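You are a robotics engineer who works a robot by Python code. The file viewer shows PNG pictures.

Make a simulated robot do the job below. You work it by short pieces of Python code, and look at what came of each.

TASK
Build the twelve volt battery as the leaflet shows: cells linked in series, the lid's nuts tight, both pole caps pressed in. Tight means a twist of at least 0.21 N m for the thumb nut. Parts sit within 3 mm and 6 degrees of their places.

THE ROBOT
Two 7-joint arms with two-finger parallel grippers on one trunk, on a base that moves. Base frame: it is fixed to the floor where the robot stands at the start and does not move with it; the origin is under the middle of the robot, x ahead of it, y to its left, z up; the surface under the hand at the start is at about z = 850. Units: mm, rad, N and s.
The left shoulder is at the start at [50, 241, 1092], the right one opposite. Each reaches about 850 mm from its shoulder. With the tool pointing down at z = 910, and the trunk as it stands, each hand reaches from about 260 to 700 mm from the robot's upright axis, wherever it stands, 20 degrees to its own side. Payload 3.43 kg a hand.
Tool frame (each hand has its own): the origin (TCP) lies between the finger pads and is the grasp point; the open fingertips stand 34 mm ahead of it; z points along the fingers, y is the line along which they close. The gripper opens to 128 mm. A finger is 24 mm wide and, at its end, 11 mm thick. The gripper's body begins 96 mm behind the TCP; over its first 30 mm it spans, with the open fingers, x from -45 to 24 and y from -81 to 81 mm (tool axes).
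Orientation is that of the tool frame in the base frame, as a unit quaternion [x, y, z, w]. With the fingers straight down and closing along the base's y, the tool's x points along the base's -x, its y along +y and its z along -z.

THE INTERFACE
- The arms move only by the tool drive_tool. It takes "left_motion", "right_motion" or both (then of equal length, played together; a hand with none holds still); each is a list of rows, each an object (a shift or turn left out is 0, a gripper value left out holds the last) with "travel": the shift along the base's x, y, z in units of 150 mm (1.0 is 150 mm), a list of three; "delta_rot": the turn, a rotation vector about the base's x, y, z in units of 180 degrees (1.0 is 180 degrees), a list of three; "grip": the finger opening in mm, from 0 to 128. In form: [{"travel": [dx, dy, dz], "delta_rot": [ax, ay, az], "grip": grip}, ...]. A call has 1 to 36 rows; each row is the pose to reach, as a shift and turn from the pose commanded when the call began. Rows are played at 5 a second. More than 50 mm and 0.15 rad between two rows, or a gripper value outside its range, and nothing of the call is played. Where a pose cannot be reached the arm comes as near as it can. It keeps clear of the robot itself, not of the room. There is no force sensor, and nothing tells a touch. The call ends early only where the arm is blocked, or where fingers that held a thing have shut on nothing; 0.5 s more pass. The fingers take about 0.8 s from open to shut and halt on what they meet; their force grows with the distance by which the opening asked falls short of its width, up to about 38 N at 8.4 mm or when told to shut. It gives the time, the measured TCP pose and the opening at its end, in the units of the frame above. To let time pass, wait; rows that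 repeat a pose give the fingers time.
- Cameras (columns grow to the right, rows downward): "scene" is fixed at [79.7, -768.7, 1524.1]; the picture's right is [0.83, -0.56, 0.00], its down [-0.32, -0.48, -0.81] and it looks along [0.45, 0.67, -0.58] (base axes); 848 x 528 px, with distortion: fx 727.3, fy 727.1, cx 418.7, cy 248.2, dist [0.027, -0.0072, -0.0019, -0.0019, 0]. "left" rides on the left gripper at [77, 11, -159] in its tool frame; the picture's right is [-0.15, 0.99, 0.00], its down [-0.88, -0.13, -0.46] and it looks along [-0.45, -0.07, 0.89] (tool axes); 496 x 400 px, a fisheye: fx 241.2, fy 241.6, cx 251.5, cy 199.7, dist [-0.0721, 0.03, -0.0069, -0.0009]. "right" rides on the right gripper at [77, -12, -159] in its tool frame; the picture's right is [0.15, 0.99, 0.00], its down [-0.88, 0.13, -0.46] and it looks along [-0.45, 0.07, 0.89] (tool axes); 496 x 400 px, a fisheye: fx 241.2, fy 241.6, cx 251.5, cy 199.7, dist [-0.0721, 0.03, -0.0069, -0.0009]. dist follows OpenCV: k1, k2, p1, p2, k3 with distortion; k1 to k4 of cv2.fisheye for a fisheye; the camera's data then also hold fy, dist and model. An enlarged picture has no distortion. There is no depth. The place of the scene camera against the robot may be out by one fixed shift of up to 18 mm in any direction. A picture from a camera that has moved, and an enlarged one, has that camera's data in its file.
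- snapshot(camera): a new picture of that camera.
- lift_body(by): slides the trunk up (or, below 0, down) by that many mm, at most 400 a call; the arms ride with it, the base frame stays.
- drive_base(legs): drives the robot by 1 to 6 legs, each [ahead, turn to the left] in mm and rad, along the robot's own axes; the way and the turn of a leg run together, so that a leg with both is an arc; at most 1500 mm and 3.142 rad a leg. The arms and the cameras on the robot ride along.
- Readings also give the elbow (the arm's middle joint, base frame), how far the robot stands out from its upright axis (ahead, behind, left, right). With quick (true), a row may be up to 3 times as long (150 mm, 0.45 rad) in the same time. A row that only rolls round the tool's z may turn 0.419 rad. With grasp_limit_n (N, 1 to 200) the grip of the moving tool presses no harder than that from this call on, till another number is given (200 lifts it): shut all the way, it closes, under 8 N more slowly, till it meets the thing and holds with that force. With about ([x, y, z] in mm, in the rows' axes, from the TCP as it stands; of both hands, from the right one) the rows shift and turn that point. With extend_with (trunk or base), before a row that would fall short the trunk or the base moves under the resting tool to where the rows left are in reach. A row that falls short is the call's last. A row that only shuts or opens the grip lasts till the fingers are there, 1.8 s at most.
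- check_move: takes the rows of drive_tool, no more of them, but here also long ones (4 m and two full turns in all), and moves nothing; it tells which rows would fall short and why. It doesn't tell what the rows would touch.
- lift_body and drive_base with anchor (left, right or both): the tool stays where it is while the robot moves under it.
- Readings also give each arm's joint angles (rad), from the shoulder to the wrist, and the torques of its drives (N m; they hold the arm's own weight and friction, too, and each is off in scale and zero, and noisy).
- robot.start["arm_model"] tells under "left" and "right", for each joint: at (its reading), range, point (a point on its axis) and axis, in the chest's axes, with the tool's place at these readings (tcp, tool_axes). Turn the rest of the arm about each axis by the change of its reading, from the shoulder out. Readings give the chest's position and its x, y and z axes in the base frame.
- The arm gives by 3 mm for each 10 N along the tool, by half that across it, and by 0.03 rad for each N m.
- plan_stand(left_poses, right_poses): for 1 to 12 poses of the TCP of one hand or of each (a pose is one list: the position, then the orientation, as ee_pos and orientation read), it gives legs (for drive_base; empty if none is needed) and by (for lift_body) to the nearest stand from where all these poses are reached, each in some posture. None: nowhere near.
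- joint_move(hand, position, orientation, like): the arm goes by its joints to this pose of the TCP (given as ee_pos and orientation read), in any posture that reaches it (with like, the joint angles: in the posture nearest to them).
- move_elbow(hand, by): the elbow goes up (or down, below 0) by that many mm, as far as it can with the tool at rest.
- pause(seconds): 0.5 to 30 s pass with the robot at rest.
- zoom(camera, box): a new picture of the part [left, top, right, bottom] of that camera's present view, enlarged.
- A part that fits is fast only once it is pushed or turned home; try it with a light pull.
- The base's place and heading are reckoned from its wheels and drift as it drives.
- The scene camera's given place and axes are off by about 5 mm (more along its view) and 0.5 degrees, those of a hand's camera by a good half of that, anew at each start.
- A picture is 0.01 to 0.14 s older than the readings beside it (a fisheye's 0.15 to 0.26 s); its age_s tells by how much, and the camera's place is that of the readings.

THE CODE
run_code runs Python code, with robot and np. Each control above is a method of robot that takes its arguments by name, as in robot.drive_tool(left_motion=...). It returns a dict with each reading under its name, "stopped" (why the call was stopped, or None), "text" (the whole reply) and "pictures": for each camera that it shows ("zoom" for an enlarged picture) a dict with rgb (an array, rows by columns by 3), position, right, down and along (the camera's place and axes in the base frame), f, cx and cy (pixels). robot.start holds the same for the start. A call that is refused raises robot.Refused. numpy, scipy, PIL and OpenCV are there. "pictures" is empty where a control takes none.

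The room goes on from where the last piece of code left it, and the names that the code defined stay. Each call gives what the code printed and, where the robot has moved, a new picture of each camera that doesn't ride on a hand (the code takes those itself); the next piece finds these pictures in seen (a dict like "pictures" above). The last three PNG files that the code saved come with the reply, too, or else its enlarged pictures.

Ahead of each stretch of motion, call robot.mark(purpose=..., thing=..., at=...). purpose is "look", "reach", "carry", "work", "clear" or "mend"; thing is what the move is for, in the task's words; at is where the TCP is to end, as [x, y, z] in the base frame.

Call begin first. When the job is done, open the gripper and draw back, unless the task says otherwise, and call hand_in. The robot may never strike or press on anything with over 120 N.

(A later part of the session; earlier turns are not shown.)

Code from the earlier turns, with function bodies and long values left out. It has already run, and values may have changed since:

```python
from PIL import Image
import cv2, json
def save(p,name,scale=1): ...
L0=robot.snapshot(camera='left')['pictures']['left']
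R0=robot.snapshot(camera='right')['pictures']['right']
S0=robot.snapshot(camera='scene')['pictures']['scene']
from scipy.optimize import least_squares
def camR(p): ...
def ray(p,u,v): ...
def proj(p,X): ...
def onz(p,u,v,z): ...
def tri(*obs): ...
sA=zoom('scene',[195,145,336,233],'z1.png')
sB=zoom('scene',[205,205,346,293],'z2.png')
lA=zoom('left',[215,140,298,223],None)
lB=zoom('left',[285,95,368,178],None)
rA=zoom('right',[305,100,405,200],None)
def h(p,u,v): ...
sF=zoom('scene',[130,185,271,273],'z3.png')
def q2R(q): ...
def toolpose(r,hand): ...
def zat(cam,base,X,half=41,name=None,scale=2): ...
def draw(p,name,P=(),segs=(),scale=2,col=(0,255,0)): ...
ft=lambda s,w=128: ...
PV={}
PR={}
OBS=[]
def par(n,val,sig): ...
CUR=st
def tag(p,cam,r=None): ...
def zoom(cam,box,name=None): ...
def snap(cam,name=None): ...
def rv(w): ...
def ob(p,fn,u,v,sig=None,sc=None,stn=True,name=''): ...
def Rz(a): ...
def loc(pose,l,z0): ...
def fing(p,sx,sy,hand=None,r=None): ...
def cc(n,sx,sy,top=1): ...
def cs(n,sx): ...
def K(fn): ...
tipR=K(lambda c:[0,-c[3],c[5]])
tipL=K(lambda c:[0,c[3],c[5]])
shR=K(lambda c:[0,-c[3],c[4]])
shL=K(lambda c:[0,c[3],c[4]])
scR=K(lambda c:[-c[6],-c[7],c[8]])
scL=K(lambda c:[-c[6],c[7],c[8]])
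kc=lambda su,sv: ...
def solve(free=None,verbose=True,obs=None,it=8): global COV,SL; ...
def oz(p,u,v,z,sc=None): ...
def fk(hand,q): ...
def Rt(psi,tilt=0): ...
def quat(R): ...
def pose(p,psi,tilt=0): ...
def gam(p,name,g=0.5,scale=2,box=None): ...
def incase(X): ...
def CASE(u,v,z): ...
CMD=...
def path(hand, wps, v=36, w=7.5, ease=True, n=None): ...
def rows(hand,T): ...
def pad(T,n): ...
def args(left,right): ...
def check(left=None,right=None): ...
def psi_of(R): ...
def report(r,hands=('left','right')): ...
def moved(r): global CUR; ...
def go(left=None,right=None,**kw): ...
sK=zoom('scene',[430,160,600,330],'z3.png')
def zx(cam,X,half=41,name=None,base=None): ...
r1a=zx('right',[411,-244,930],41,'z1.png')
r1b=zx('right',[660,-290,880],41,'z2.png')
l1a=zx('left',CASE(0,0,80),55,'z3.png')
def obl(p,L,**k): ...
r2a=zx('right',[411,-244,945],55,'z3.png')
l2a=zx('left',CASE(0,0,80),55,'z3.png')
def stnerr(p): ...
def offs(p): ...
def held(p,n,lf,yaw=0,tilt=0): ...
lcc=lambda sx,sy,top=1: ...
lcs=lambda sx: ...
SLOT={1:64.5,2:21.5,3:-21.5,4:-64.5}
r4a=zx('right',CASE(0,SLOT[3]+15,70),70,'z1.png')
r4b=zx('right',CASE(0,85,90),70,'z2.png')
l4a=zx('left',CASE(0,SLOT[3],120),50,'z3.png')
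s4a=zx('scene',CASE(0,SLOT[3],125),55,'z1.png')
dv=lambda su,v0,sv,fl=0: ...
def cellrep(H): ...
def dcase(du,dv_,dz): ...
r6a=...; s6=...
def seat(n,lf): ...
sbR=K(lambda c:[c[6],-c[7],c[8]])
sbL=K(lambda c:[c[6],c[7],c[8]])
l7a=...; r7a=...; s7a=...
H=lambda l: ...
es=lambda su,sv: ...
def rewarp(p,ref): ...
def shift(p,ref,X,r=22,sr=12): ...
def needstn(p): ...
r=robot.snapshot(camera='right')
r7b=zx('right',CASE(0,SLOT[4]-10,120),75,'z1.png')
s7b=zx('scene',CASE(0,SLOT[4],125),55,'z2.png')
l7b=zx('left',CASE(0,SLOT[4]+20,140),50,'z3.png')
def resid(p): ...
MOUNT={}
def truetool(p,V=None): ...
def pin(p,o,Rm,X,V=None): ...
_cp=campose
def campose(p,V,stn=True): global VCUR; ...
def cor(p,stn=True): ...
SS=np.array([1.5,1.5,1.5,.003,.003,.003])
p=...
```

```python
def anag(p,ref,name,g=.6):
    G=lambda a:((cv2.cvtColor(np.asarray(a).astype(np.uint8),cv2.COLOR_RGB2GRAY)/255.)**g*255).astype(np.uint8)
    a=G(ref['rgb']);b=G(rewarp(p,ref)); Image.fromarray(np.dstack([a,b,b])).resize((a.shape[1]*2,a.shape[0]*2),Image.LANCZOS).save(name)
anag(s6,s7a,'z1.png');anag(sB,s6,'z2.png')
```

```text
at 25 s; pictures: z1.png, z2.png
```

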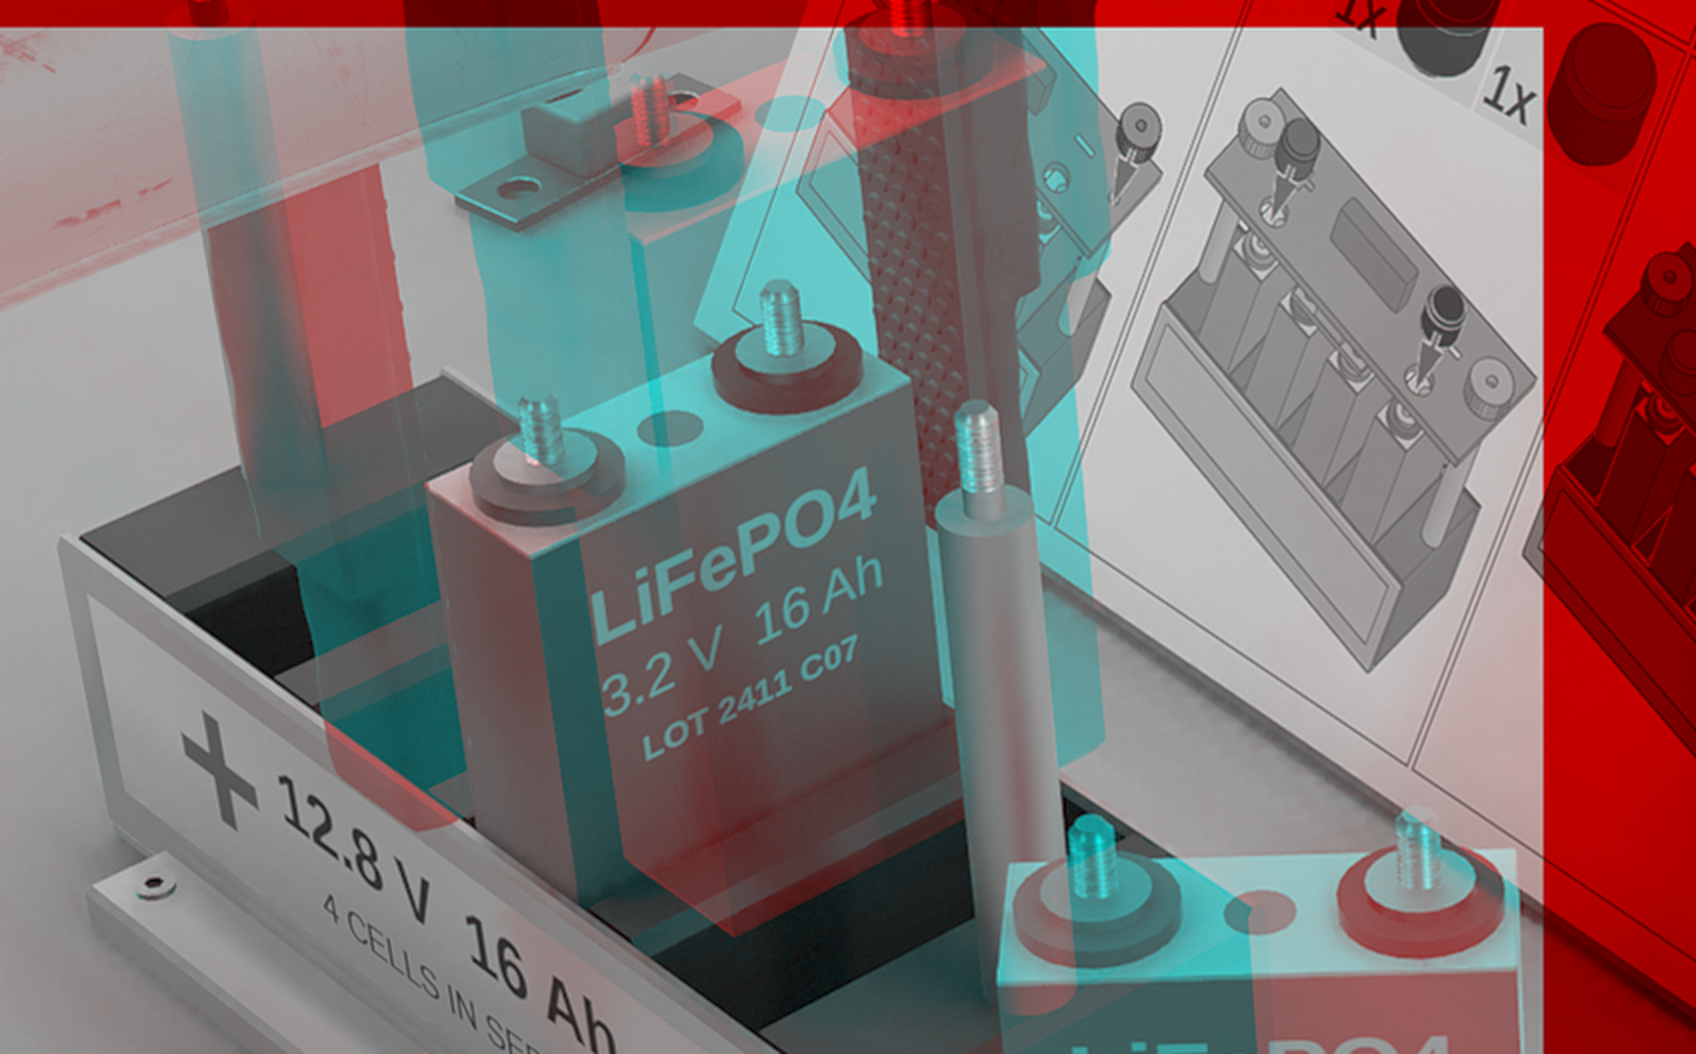

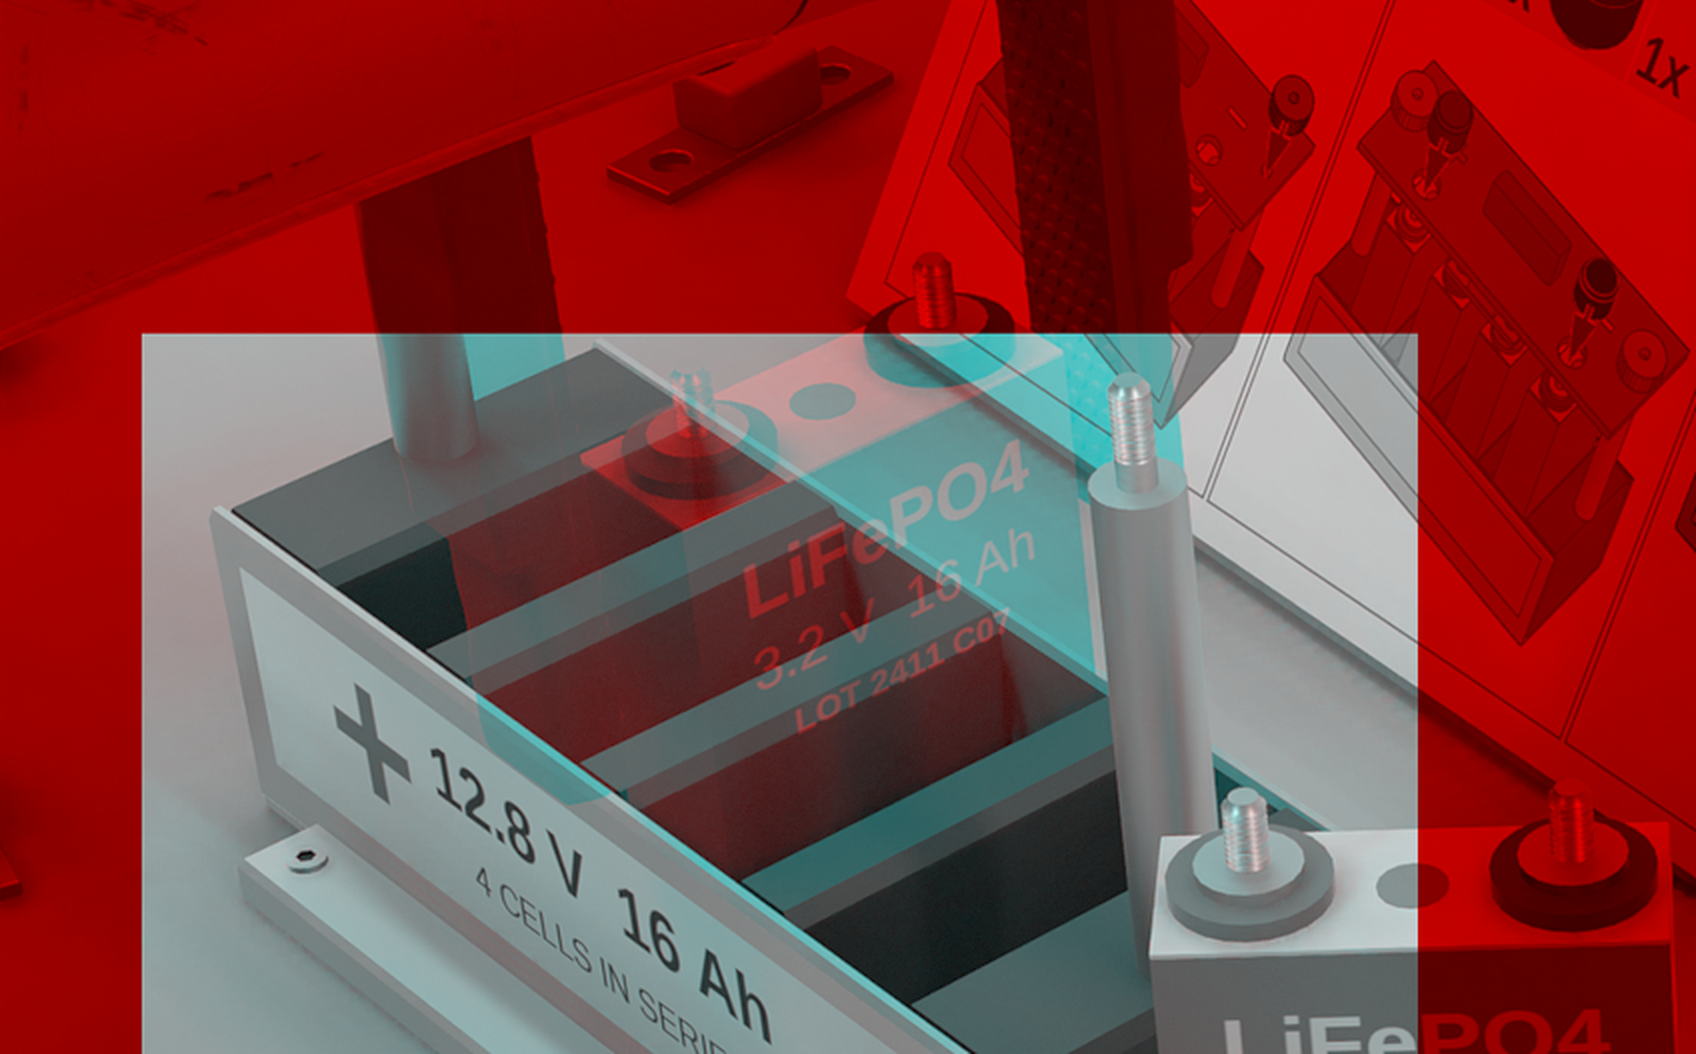

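```python
def cellpts(F): return [F(l)(PV) for l in [lcs(-1),lcs(1),lcs(0)]+[lcc(a,b_,c_) for a in(-1,1) for b_ in(-1,1) for c_ in (0,1)]]
casepts=lambda:[f(PV) for f in (tipR,tipL,shR,shL,scR,scL,sbR,sbL,kc(1,1),kc(1,-1),kc(-1,1),kc(-1,-1),es(1,-1),es(-1,-1),es(1,1),es(-1,1))]
P_=cellpts(H)+cellpts(lambda l:seat(3,l))+casepts()
draw(cor(r7a),'z1.png',P_);draw(cor(l7a),'z2.png',P_);draw(cor(l7a,False),'z3.png',P_)
print(l7a['tool'],l4a['tool'])
```

```text
(array([ 324.9,  331.8, 1119.8]), array([[-1.,  0.,  0.],
       [ 0.,  1.,  0.],
       [-0.,  0., -1.]])) (array([ 323.9,  330.4, 1118.9]), array([[-1.,  0.,  0.],
       [ 0.,  1.,  0.],
       [-0.,  0., -1.]]))
at 25 s; pictures: z1.png, z2.png, z3.png
```

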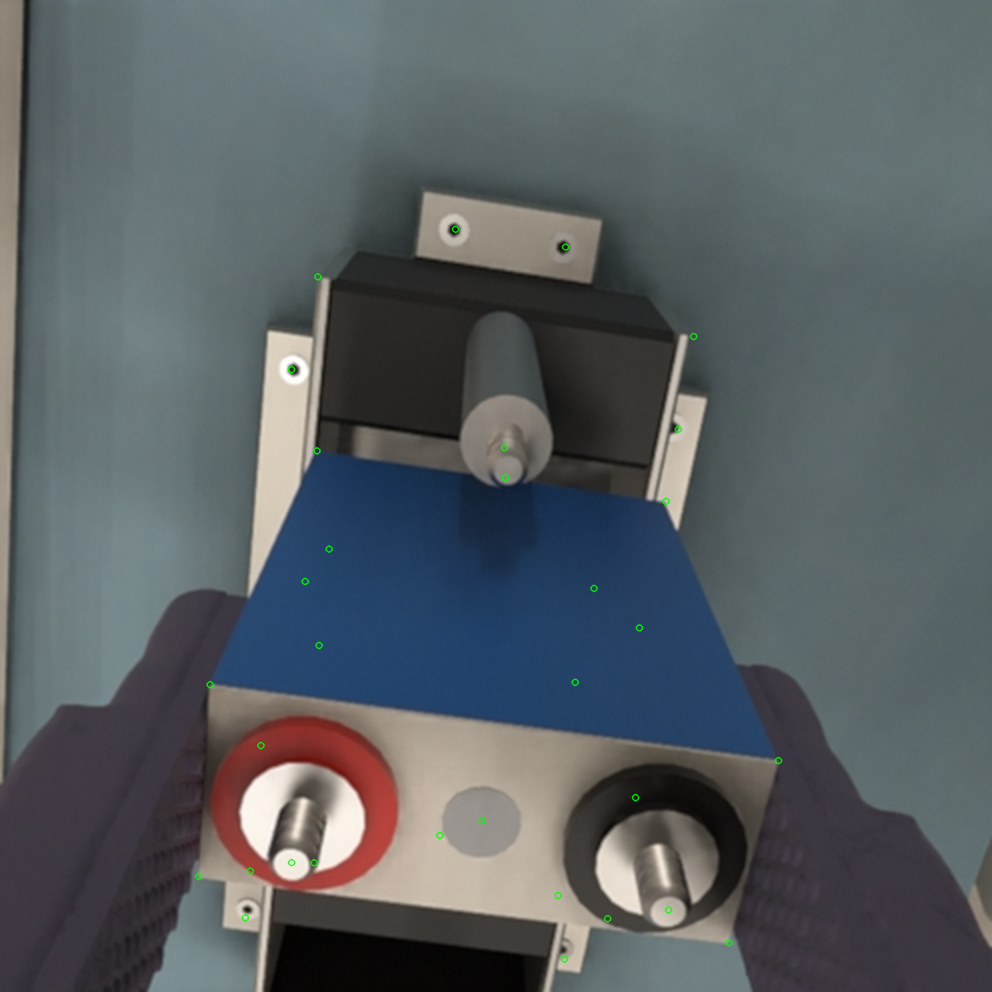

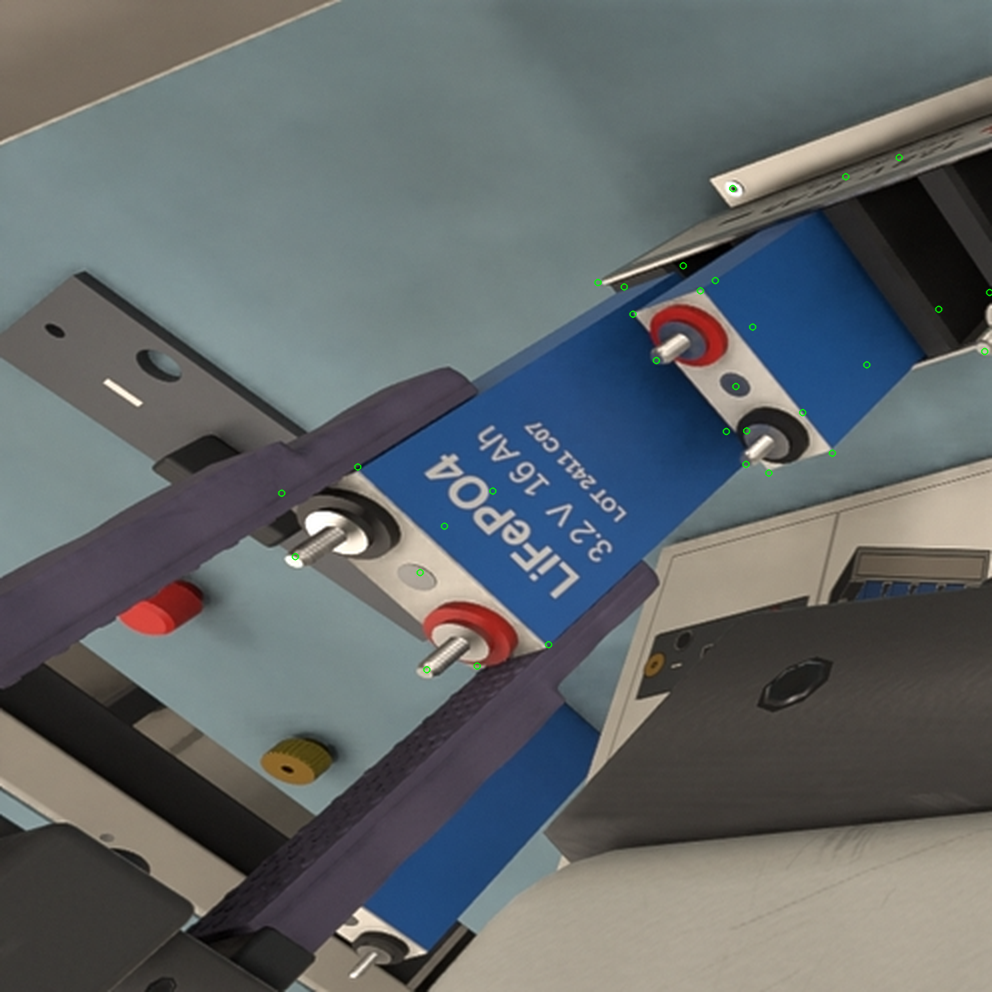

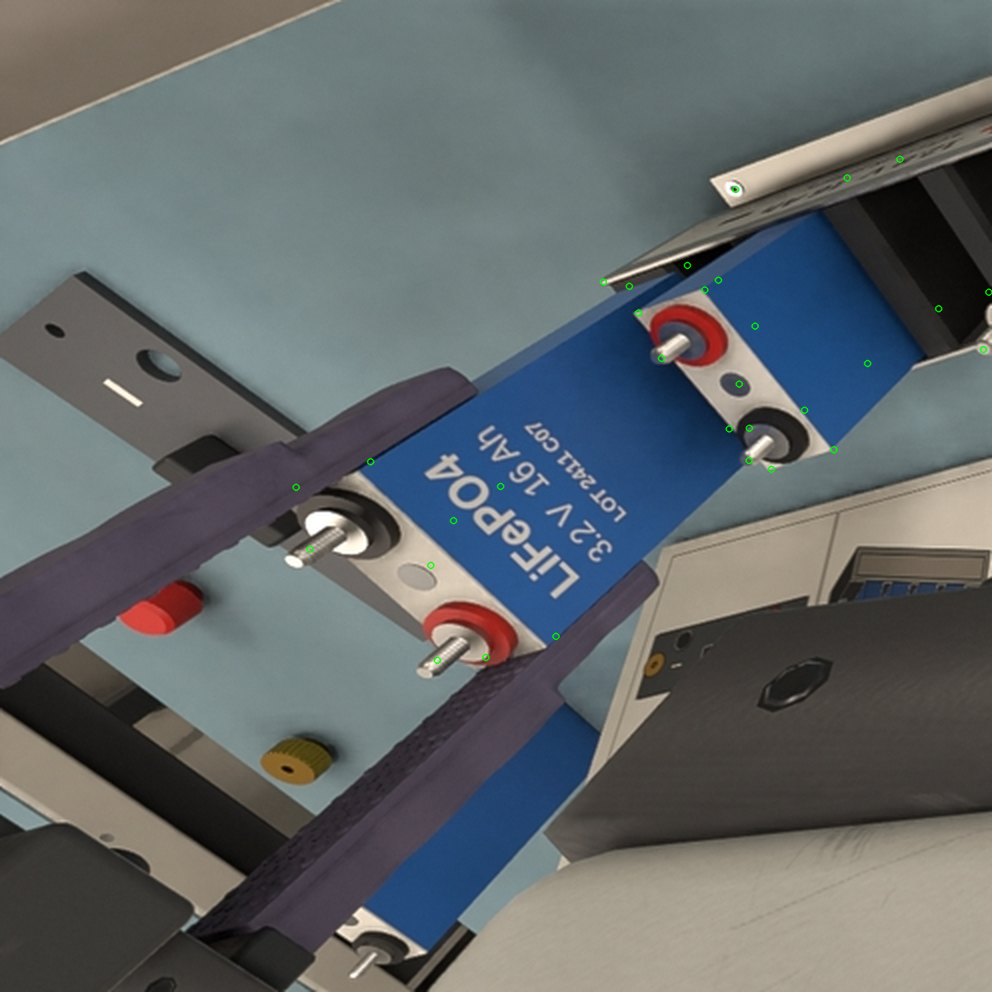

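```python
def uses(o,n): return n in o.get('used',[])
sobs=[o for o in OBS if o['p'] is s7a and uses(o,'hA')]
OBS[:]=[o for o in OBS if not ((o['p'] is s7a or o['p'] is l7a) and uses(o,'hA')) and not ((o['p'] is s4a or o['p'] is l4a) and uses(o,'hB2')) and o['name']!='cell 657 55']
for n in ('stn_right2','stn_right4','stn_right8','stn_right10'): PR[n]=(np.array([0,0,2.,0,0,0]),np.array([1.5,1.5,4,.003,.003,.006]))
PR['stn_left2']=(np.zeros(6),np.array([3,3,3,.003,.003,.003]))
solve(verbose=['cam_right','cam_left','cam_scene','hA','cell','case','zt','S3','cs','k_right','k_left','k_scene']+[n for n in PV if n.startswith('stn')],it=6)
b,t,yw=cellrep(H)
# the scene view (newer): fit only u and z shift of the held cell
pp=[(lcs(1),326,37),(lcs(0),395,56.5),(lcc(1,1),322,123),(lcc(-1,1),523,32),(lcc(1,1,0),367,468),(lcc(1,-1,0),313,428),(lcc(-1,1,0),552,371)]
q=cor(s7a);f=lambda x:np.concatenate([proj(q,H(l)(PV)+dcase(x[0],0,x[1]))[0]-[u,v] for l,u,v in pp]);rr=least_squares(f,[0,0]);print(rr.x,rr.fun)
```

```text
cam_scene [11.4829  8.4617 19.8321  0.0061  0.0018 -0.0001] +- [1.185 1.093 3.412 0.004 0.003 0.001]
cam_left [-0.4241 -1.1663 -0.3703  0.004  -0.0015  0.0001] +- [0.56  0.473 1.136 0.003 0.002 0.001]
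cam_right [ 4.8459 -0.7396  1.9247  0.0026  0.      0.002 ] +- [0.402 0.316 0.94  0.002 0.002 0.001]
zt [850.7091] +- [0.881]
cell [ 69.8101  27.0275 118.61    44.0229 134.7631] +- [0.122 0.074 0.304 0.112 0.336]
stn_left0 [-0.2357  0.6739 -0.2461  0.0002  0.0008  0.0005] +- [0.631 0.662 0.776 0.002 0.002 0.001]
stn_right0 [-0.117  -0.3618  0.1483  0.0006 -0.001  -0.0009] +- [0.487 0.568 0.715 0.002 0.002 0.002]
case [405.2988  51.816    0.1834] +- [0.402 0.51  0.001]
cs [ 38.1841 107.9588  58.9165  99.9665 144.1193 161.3512  47.5815  78.9851   8.2583] +- [0.098 0.178 0.314 0.178 0.376 0.383 0.143 0.15  0.336]
stn_right1 [ 0.8059  0.075  -0.354  -0.0001 -0.0015 -0.    ] +- [0.512 0.554 0.757 0.001 0.002 0.002]
stn_left1 [ 0.2217  1.7553  0.3914 -0.     -0.0003  0.0006] +- [0.868 0.861 1.017 0.002 0.002 0.002]
stn_right2 [ 0.4628  0.6451  2.737  -0.0004  0.0021  0.0088] +- [0.412 0.601 0.692 0.002 0.002 0.002]
stn_left2 [ 0.8812 -0.8559  1.0847 -0.0009  0.0014  0.0009] +- [0.863 0.924 1.17  0.002 0.002 0.002]
stn_right3 [ 0. -0.  0.  0. -0.  0.] +- [1.5   1.5   1.5   0.003 0.003 0.003]
stn_right4 [ 0.6784 -0.2125  2.018  -0.0011 -0.0001 -0.0039] +- [0.46  0.661 0.943 0.002 0.002 0.002]
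stn_left4 [ 1.3529 -0.4499  0.2995  0.     -0.0003  0.0004] +- [0.826 0.889 1.049 0.002 0.002 0.002]
stn_right8 [ 0.5334 -1.6723  0.0354  0.0042 -0.0026  0.0012] +- [0.447 0.603 0.718 0.002 0.002 0.002]
S3 [ -0.4792 -21.1455  -0.0002   3.0462] +- [0.151 0.21  0.003 0.251]
hA [-0.1143  0.656   4.4213  0.0041 -0.0012 -0.0005] +- [0.155 0.356 0.868 0.002 0.002 0.003]
stn_right10 [ 2.0486 -0.6294  9.1759  0.0009  0.0026  0.0004] +- [0.491 0.572 1.132 0.002 0.002 0.003]
stn_left10 [ 0.8878 -0.6145  0.0425  0.     -0.0003 -0.0001] +- [0.983 1.15  1.137 0.002 0.003 0.002]
k_scene [ 0.0012 -0.0011 -0.0013  0.1649  0.0478] +- [0.004 0.003 0.004 0.492 0.494]
k_left [ 0.0005 -0.0014 -0.0005 -0.1565 -0.1298] +- [0.003 0.002 0.003 0.474 0.47 ]
k_right [ 0.0002  0.0006  0.0013  0.1155 -0.2442] +- [0.002 0.002 0.002 0.346 0.332]
rms 0.5788244617931624
bottom [ -1.27 -65.76  83.88] top [ -1.54 -65.71 202.49] yaw -179.79818565343763
[-0.92 -7.68] [-1.22 -0.78  0.47  2.09 -0.06 -0.93  0.44  0.81 -0.06 -0.81 -0.5   0.39  0.96 -0.82]
at 25 s; pictures: none, as the robot has not moved
```

```python
def line(hand,P,g=None,psi=None):
    c=CMD[hand]; return np.array([np.r_[p,c['psi'] if psi is None else psi,c['g'] if g is None else g,c['tilt']] for p in P])
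def zerr(hand): return CUR[hand+'_ee_pos'][2]-CMD[hand]['p'][2]
c=CMD['right']['p'];p1=c+dcase(1.9,1.2,-8)
go(right=line('right',[p1+[0,0,dz] for dz in (0,-5,-10,-15,-18)],psi=CMD['right']['psi']-0.2))
if zerr('right')<1.5:
    c=CMD['right']['p']
    go(right=line('right',[c+[0,0,dz] for dz in (-10,-24,-37,-45,-48)]))
s8=zx('scene',CASE(0,SLOT[4],100),55,'z1.png')
```

```text
right pos [ 415.4   -9.6 1013.5] err [-0.46 -0.63 -0.5 ] roterr(deg) [-0.31 -0.19  0.16] w 69.9 
   q [2.072, 0.164, -2.044, 1.695, -1.093, 1.178, 2.704] tau [13.34, 1.24, 6.48, -3.21, 0.32, -0.54, 0.11] elbow [325.8, -272.4, 1357.7]
clock 26.0 stopped None chest [0.8, -1.7, 1217.2] base [2.4, -0.4, 0.004]
right pos [415.4  -9.4 966.9] err [-0.46 -0.43  0.9 ] roterr(deg) [ 0.01 -0.16  0.16] w 69.9 
   q [1.997, 0.141, -2.105, 1.702, -1.168, 1.089, 2.735] tau [10.82, 0.0, 5.5, -1.82, 0.54, -0.62, 0.08] elbow [337.6, -269.2, 1338.7]
clock 27.3 stopped None chest [0.3, -1.7, 1217.3] base [2.4, -0.4, 0.004]
at 27 s; pictures: scene, z1.png
```

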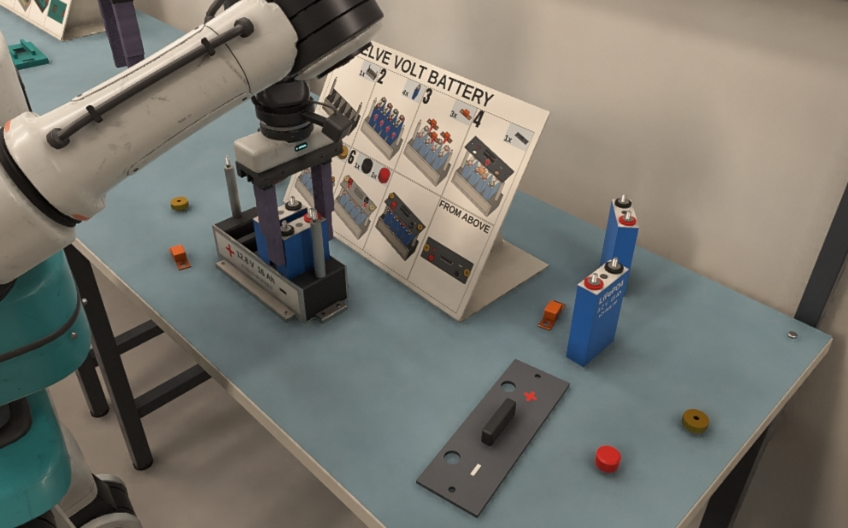

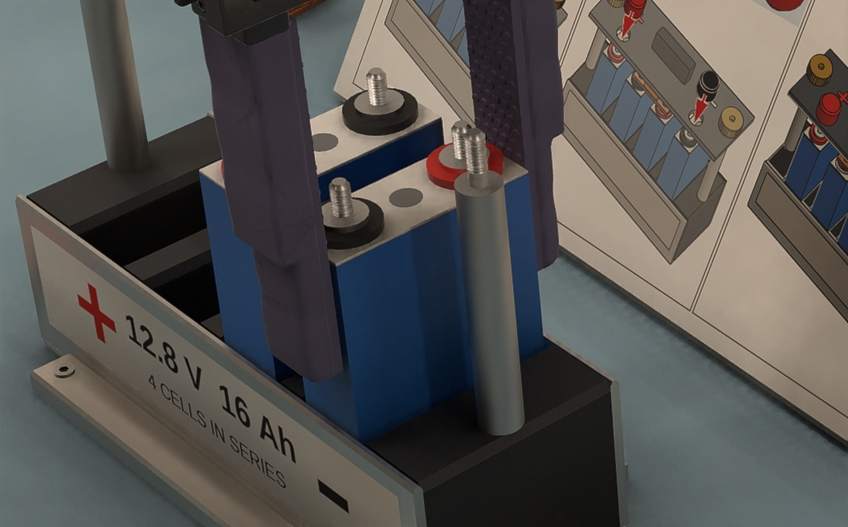

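```python
obl(s8,[(seat(4,lcs(1)),339,182),(seat(4,lcs(0)),405.5,197),(seat(4,lcc(1,1)),335,264),(seat(4,lcc(-1,1)),529,172),(seat(3,lcs(1)),375,72),(seat(3,lcc(1,-1)),442,118),(seat(3,lcc(-1,1)),199,169)])
PR['S4']=(np.array([0,-64.5,0,3]),np.array([.7,.7,.02,3]))
solve(free=['S4'],it=3)
if PV['S4'][3]<4.5:
    c=CMD['right']['p']
    robot.mark(purpose='clear',thing='cell',at=[470.,-160.,1085.])
    go(right=line('right',[c],g=94))
    TR=path('right',[([c[0],c[1],1030],None,None),([c[0]+6,c[1]-22,1072],-257,None),([470,-160,1085],-240,None)])
    TL=path('left',[([325,330,1120],65,60)],n=max(len(TR),10))
    go(TL,TR)
    snap('left','z1.png');snap('right','z2.png')
Sc=cor(S0)
for u,v in [(90,330),(80,365),(45,392),(66,490),(128,490),(160,525)]:
    o,d=ray(Sc,u,v); print((u,v),[o+d*(y-o[1])/d[1] for y in (-120,-60,0,60)])
br=oz(S0,920,641,851,2);print('leaf BR',br)
o,d=ray(Sc,549,111);n=np.array([-np.sin(.183),np.cos(.183),0]);print('leaf TR',o+d*((br-o)@n)/(d@n))
```

```text
S4 [ -0.9736 -63.854   -0.0107   3.4973] +- [0.411 0.581 0.008 0.495]
rms 0.5785748295896074
right pos [414.6  -8.9 966.7] err [-1.26  0.07  0.7 ] roterr(deg) [0.31 0.19 0.23] w 93.4 
   q [1.99, 0.143, -2.105, 1.7, -1.166, 1.086, 2.73] tau [11.83, 1.89, 4.6, -1.98, 0.0, 0.06, -0.01] elbow [338.3, -267.8, 1333.8]
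clock 28.1 stopped None chest [0.3, -1.5, 1217.1] base [2.4, -0.4, 0.004]
left pos [ 323.3  331.5 1119. ] err [-1.7  1.5 -1. ] roterr(deg) [-0.1  -0.06  0.09] w 60.6 
   q [2.14, 1.347, -1.681, 2.171, -1.204, 1.859, -1.134] tau [3.8, -4.15, 4.58, -2.42, -0.12, -0.01, -0.16] elbow [126.7, 537.4, 1262.4]
right pos [ 469.9 -160.  1084.3] err [-0.1  0.  -0.7] roterr(deg) [-0.04  0.16 -0.1 ] w 93.4 
   q [2.124, 0.574, -1.998, 1.667, -1.121, 1.436, 2.009] tau [11.89, -1.59, 5.07, -2.62, 0.0, 0.12, 0.06] elbow [283.6, -394.2, 1351.0]
clock 30.5 stopped None chest [0.7, 0.7, 1216.6] base [2.4, -0.4, 0.004]
(90, 330) [array([ 131.92, -120.  , 1011.22]), array([135.3 , -60.  , 965.28]), array([138.69,   0.  , 919.34]), array([142.07,  60.  , 873.4 ])]
(80, 365) [array([ 112.64, -120.  ,  972.98]), array([114.24, -60.  , 923.49]), array([115.83,   0.  , 874.  ]), array([117.43,  60.  , 824.51])]
(45, 392) [array([  74.68, -120.  ,  955.95]), array([ 72.74, -60.  , 904.88]), array([ 70.81,   0.  , 853.8 ]), array([ 68.88,  60.  , 802.73])]
(66, 490) [array([  56.9 , -120.  ,  810.48]), array([ 53.32, -60.  , 745.89]), array([ 49.73,   0.  , 681.3 ]), array([ 46.15,  60.  , 616.71])]
(128, 490) [array([ 114.78, -120.  ,  766.06]), array([116.57, -60.  , 697.34]), array([118.36,   0.  , 628.63]), array([120.15,  60.  , 559.91])]
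(160, 525) [array([ 135.4 , -120.  ,  679.09]), array([139.11, -60.  , 602.29]), array([142.82,   0.  , 525.49]), array([146.53,  60.  , 448.7 ])]
leaf BR [ 565.33 -171.02  851.  ]
leaf TR [ 717.93 -142.78 1110.41]
at 30 s; pictures: scene, z1.png, z2.png
```

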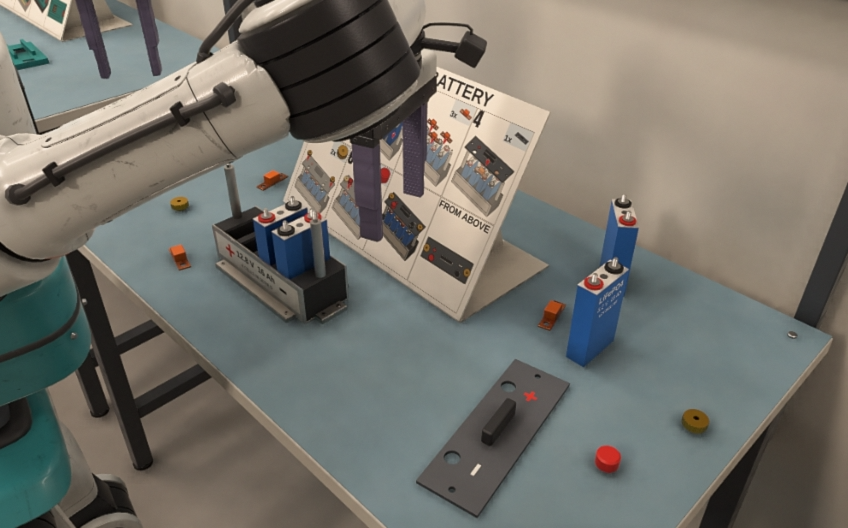

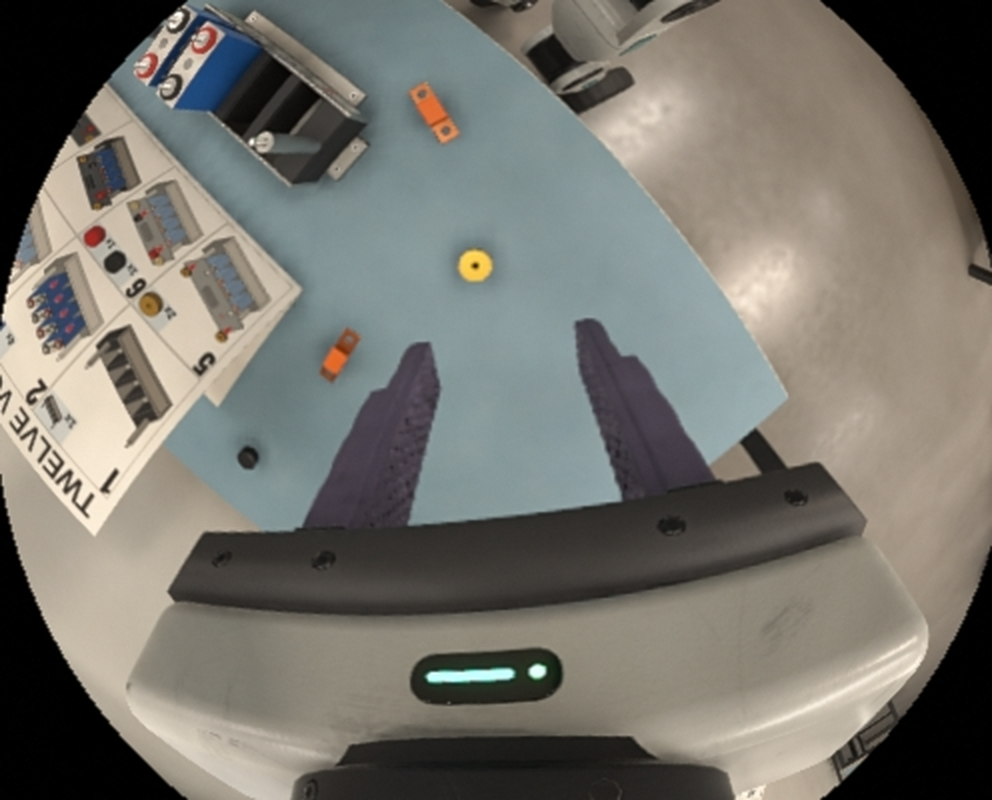

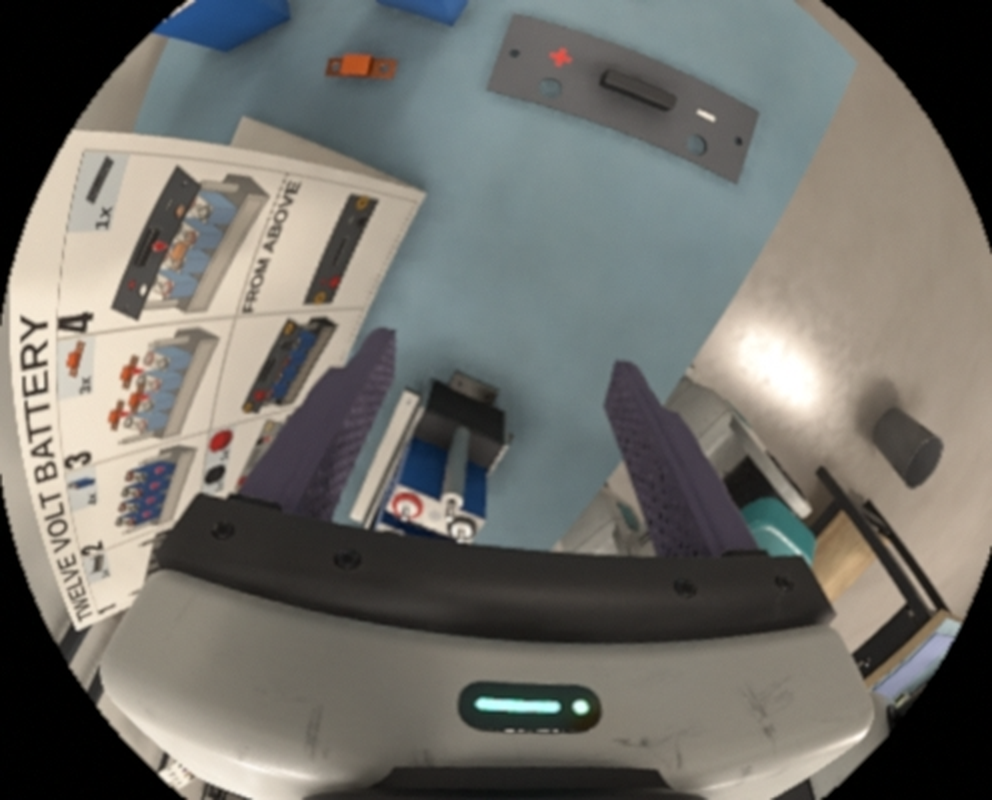

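```python
L9=snap('left');capB=oz(L9,248,457,851+15);print('black cap',capB)
l9a=zx('left',capB,41,'z1.png');l9b=zx('left',[513,315,860],41,'z2.png');l9c=zx('left',[335,200,860],55,'z3.png')
```

```text
black cap [689.69 337.34 866.  ]
at 30 s; pictures: z1.png, z2.png, z3.png
```

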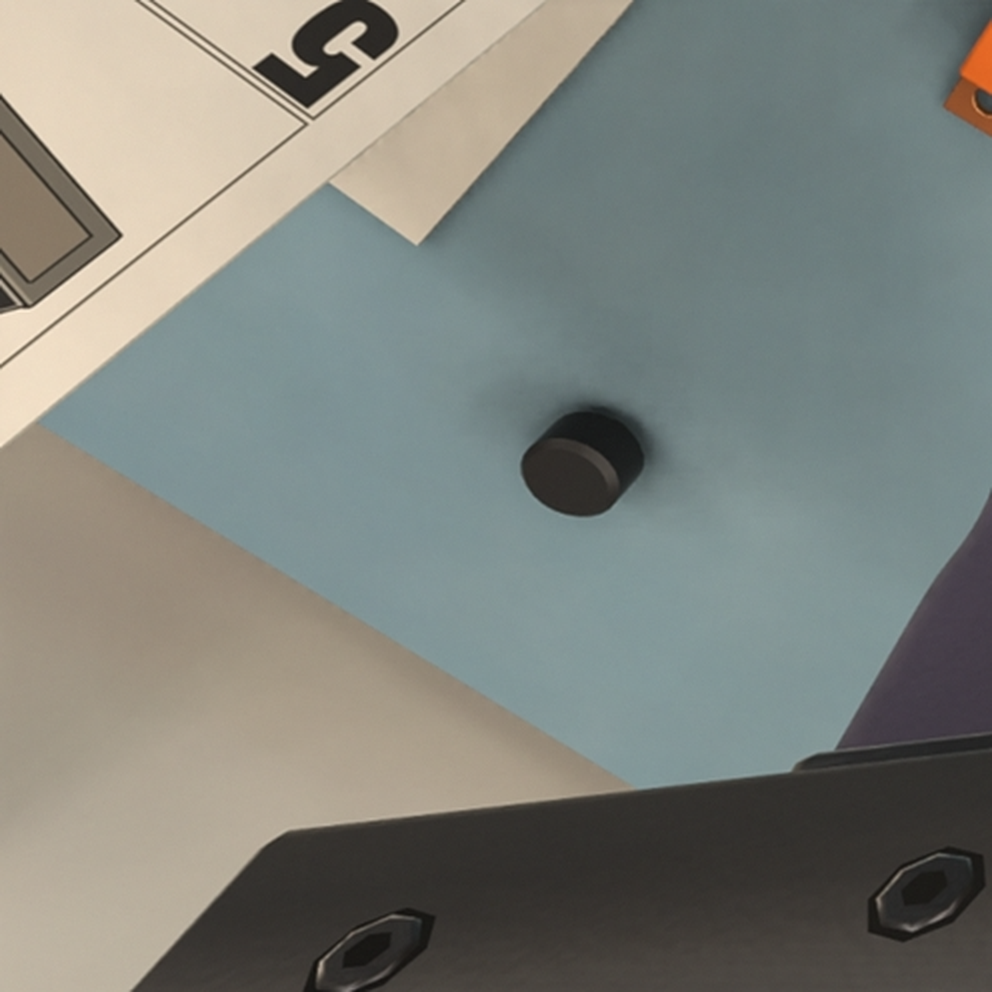

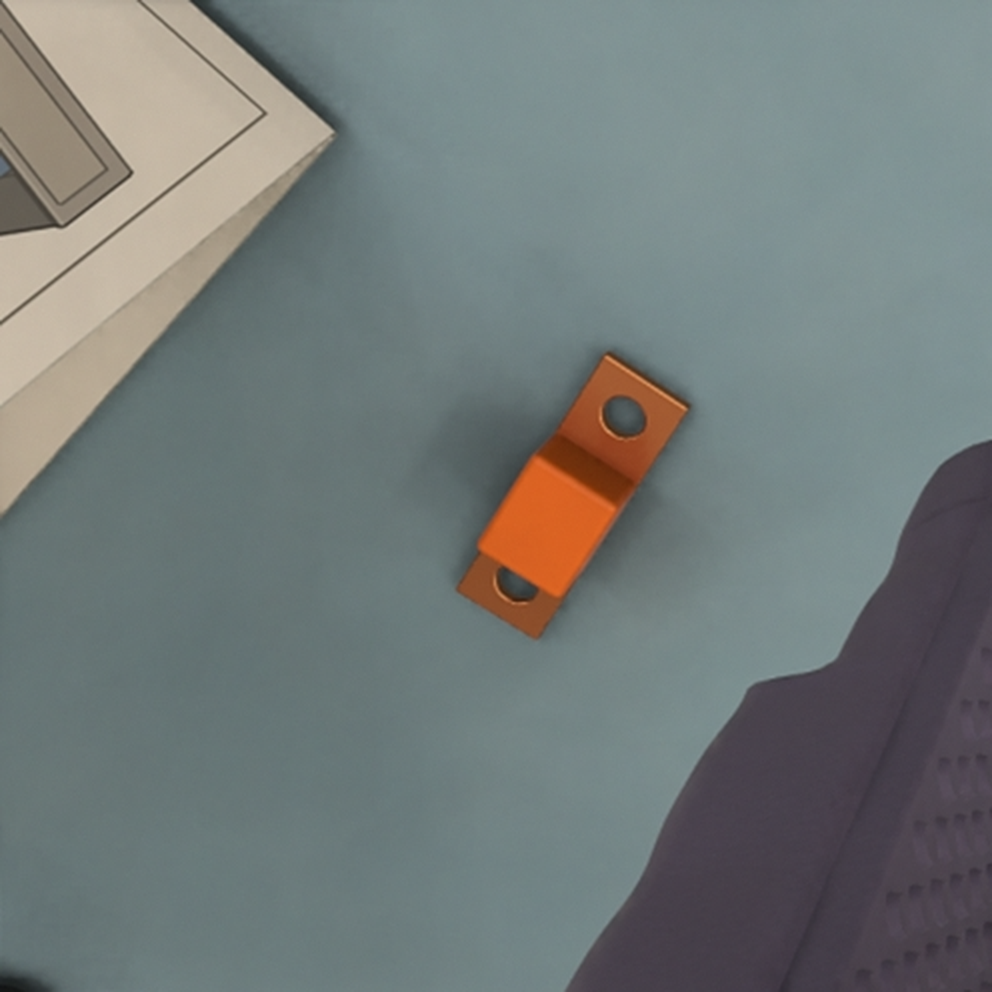

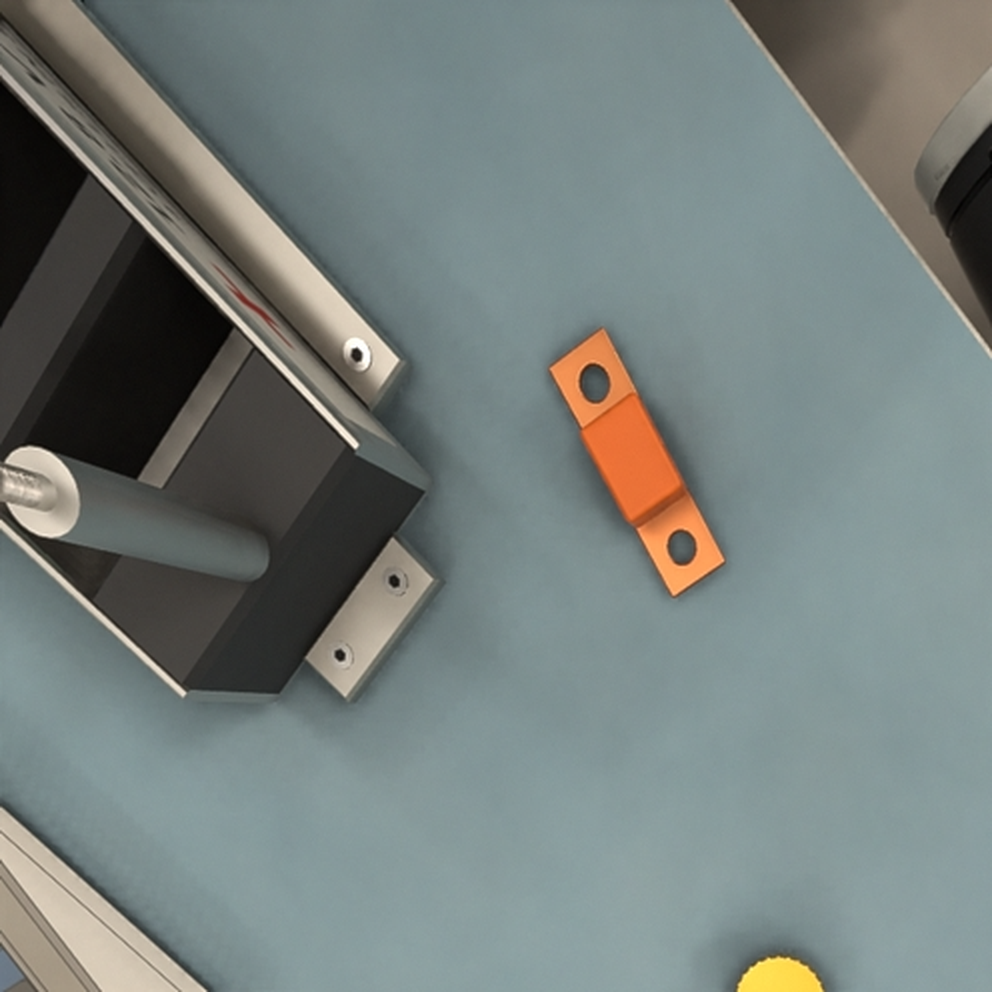

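```python
par('link',[43,61,20,2,24,17],3) # hole pitch, length, width, plate t, block length, block top
par('K1',[299,183,1.5],[30,30,1]);par('K2',[513,315,.3],[30,30,1]);par('K3',[683,-232,.5],[30,30,1])
lh=lambda s:(lambda V:[s*V['link'][0]/2,0,V['link'][3]])
lk=lambda s,t:(lambda V:[s*V['link'][1]/2,t*V['link'][2]/2,V['link'][3]])
ontab=lambda n,lf:(lambda V:loc(V[n],lf(V),V['zt'][0]))
def obt(p,n,L,**k): obl(p,[(ontab(n,l),u,v) for l,u,v in L],**k)
obl(l9c,[(scL,356.5,355),(shL,42,492),(kc(-1,1),358,448),(kc(1,1),183,697),(es(-1,1),395,581),(es(1,1),340,655)])
obt(l9c,'K1',[(lh(-1),594.5,383),(lh(1),681.5,547),(lk(-1,1),604,329),(lk(-1,-1),550,368),(lk(1,1),724,562),(lk(1,-1),673,597)])
obt(lB,'K1',[(lh(-1),392,291),(lh(1),595,276),(lk(-1,1),353,251),(lk(-1,-1),349,338),(lk(1,1),640,230),(lk(1,-1),632,318)])
obt(sF,'K1',[(lh(-1),319.5,475),(lk(-1,1),293,505),(lk(-1,-1),365,485)])
obt(r4b,'K1',[(lh(-1),143,444),(lh(1),191.5,255)])
obt(l9b,'K2',[(lh(-1),623,417),(lk(-1,-1),608,354),(lk(-1,1),689,407),(lk(1,-1),457,589),(lk(1,1),538,639)])
obt(sA,'K2',[(lh(-1),410.5,244.5),(lk(-1,1),368,250),(lk(-1,-1),409,268),(lk(1,-1),558,186),(lk(1,1),518,168)])
obt(r1b,'K3',[(lh(-1),706,399),(lk(-1,-1),649,372),(lk(-1,1),739,349),(lk(1,-1),728,613),(lk(1,1),816,591)])
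obt(sK,'K3',[(lh(-1),522,506)])
solve(verbose=['link','K1','K2','K3','cam_left','zt','C','D',l9c['stn']],it=5)
D=PV['D'];robot.mark(purpose='reach',thing='cell',at=[float(D[0]),float(D[1]),965.])
r=robot.drive_base(legs=[[65,0.49]],anchor='right');moved(r);print(r['text'])
```

```text
cam_left [-0.3058 -0.9472 -0.5331  0.0042 -0.0019  0.0007] +- [0.494 0.44  1.07  0.003 0.002 0.001]
zt [850.7776] +- [0.851]
C [ 672.5057 -312.8766    0.2003] +- [0.62  0.622 0.004]
D [ 801.4962 -226.8724    0.885 ] +- [0.85  0.752 0.005]
link [42.7911 60.6443 17.5755  1.677  24.     17.    ] +- [0.255 0.194 0.149 0.38  3.    3.   ]
K1 [297.6337 180.3843   1.4939] +- [0.485 0.58  0.004]
K2 [512.1254 314.5172   0.3291] +- [0.695 0.828 0.004]
K3 [ 677.0306 -235.8559    0.4614] +- [0.689 0.631 0.005]
stn_left14 [ 0.3445 -0.3081  0.991  -0.0006 -0.0005 -0.0057] +- [0.754 0.819 0.854 0.002 0.002 0.002]
rms 0.5800049342939921
clock: 35.3
left_ee_pos: [193.8, 459.3, 1120.0]
left_orientation: [0.725, -0.689, 0.001, 0.001]
left_gripper_width: 60.6
left_joint angles: [2.203, 1.342, -1.747, 2.168, -1.197, 1.848, -1.138]
left_joint torques: [3.74, -5.26, 4.76, -2.4, -0.16, -0.12, -0.09]
left_elbow: [-79.7, 549.3, 1264.9]
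right_ee_pos: [468.5, -161.1, 1084.9]
right_orientation: [0.866, -0.5, 0.0, 0.0]
right_gripper_width: 93.4
right_joint angles: [2.543, 1.532, -2.121, 2.356, -1.243, 1.841, 2.389]
right_joint torques: [3.72, -7.95, 3.92, -1.75, -0.01, 0.02, 0.0]
right_elbow: [382.4, -439.5, 1235.4]
trunk travel left (down, up): [-388.0, 13.0]
robot x, y, heading: [63.5, 16.0, 0.486]
stands out: [393.0, 280.0, 603.0, 613.0]
chest position: [61.0, 15.2, 1216.2]
chest axes: [[0.8853, 0.4649, -0.0001], [-0.4649, 0.8853, 0.0], [0.0001, 0.0001, 1.0]]
at 35 s; pictures: scene
```

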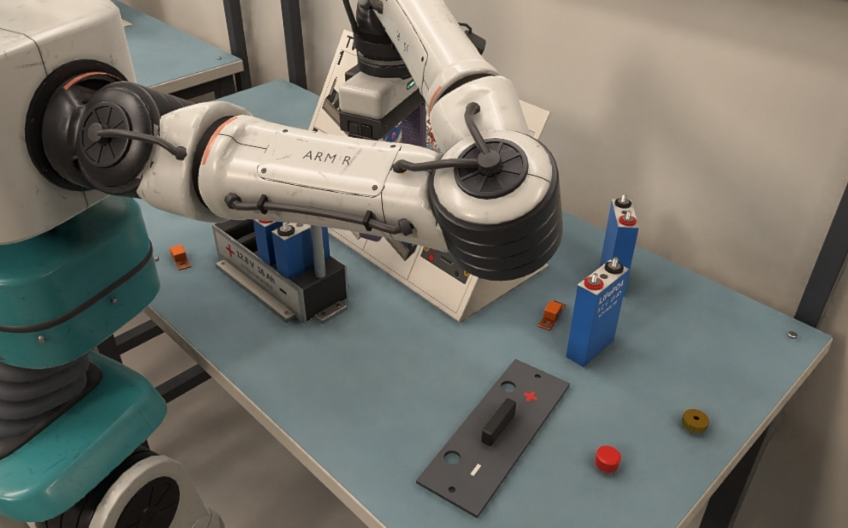

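```python
CMD['right'].update(p=np.array([469.,-160.5,1085]));CMD['left'].update(p=np.array([194.5,459,1120.]),psi=92.9)
BASE='base1';BC={'base1':np.array([63.5,16,0])};par('base1',[0,0,0],[8,8,.03])
_tag=tag
def tag(p,cam,r=None):
    _tag(p,cam,r); p['base']=BASE; return p
def b2w(b,t,V=None):
    V=PV if V is None else V; x=V[b]; return BC[b]+[x[0],x[1],0]+Rz(x[2])@(np.array(t)-BC[b])
def w2b(X):
    x=PV[BASE]; return BC[BASE]+Rz(-x[2])@(np.array(X,float)-BC[BASE]-[x[0],x[1],0])
def byaw(): return np.degrees(PV[BASE][2])
def truetool(p,V=None):
    V=PV if V is None else V; t,R=p['tool']
    if p.get('base'): t=b2w(p['base'],t,V); R=Rz(V[p['base']][2])@R
    if p['stn'] not in V: return t,R
    x=V[p['stn']]; return t+x[:3],rv(x[3:])@R
r10a=zx('right',CASE(0,-85,90),50,'z1.png');r10b=zx('right',[640,-280,860],50,'z2.png');l10a=zx('left',[360,300,860],70,'z3.png')
```

```text
at 35 s; pictures: z1.png, z2.png, z3.png
```

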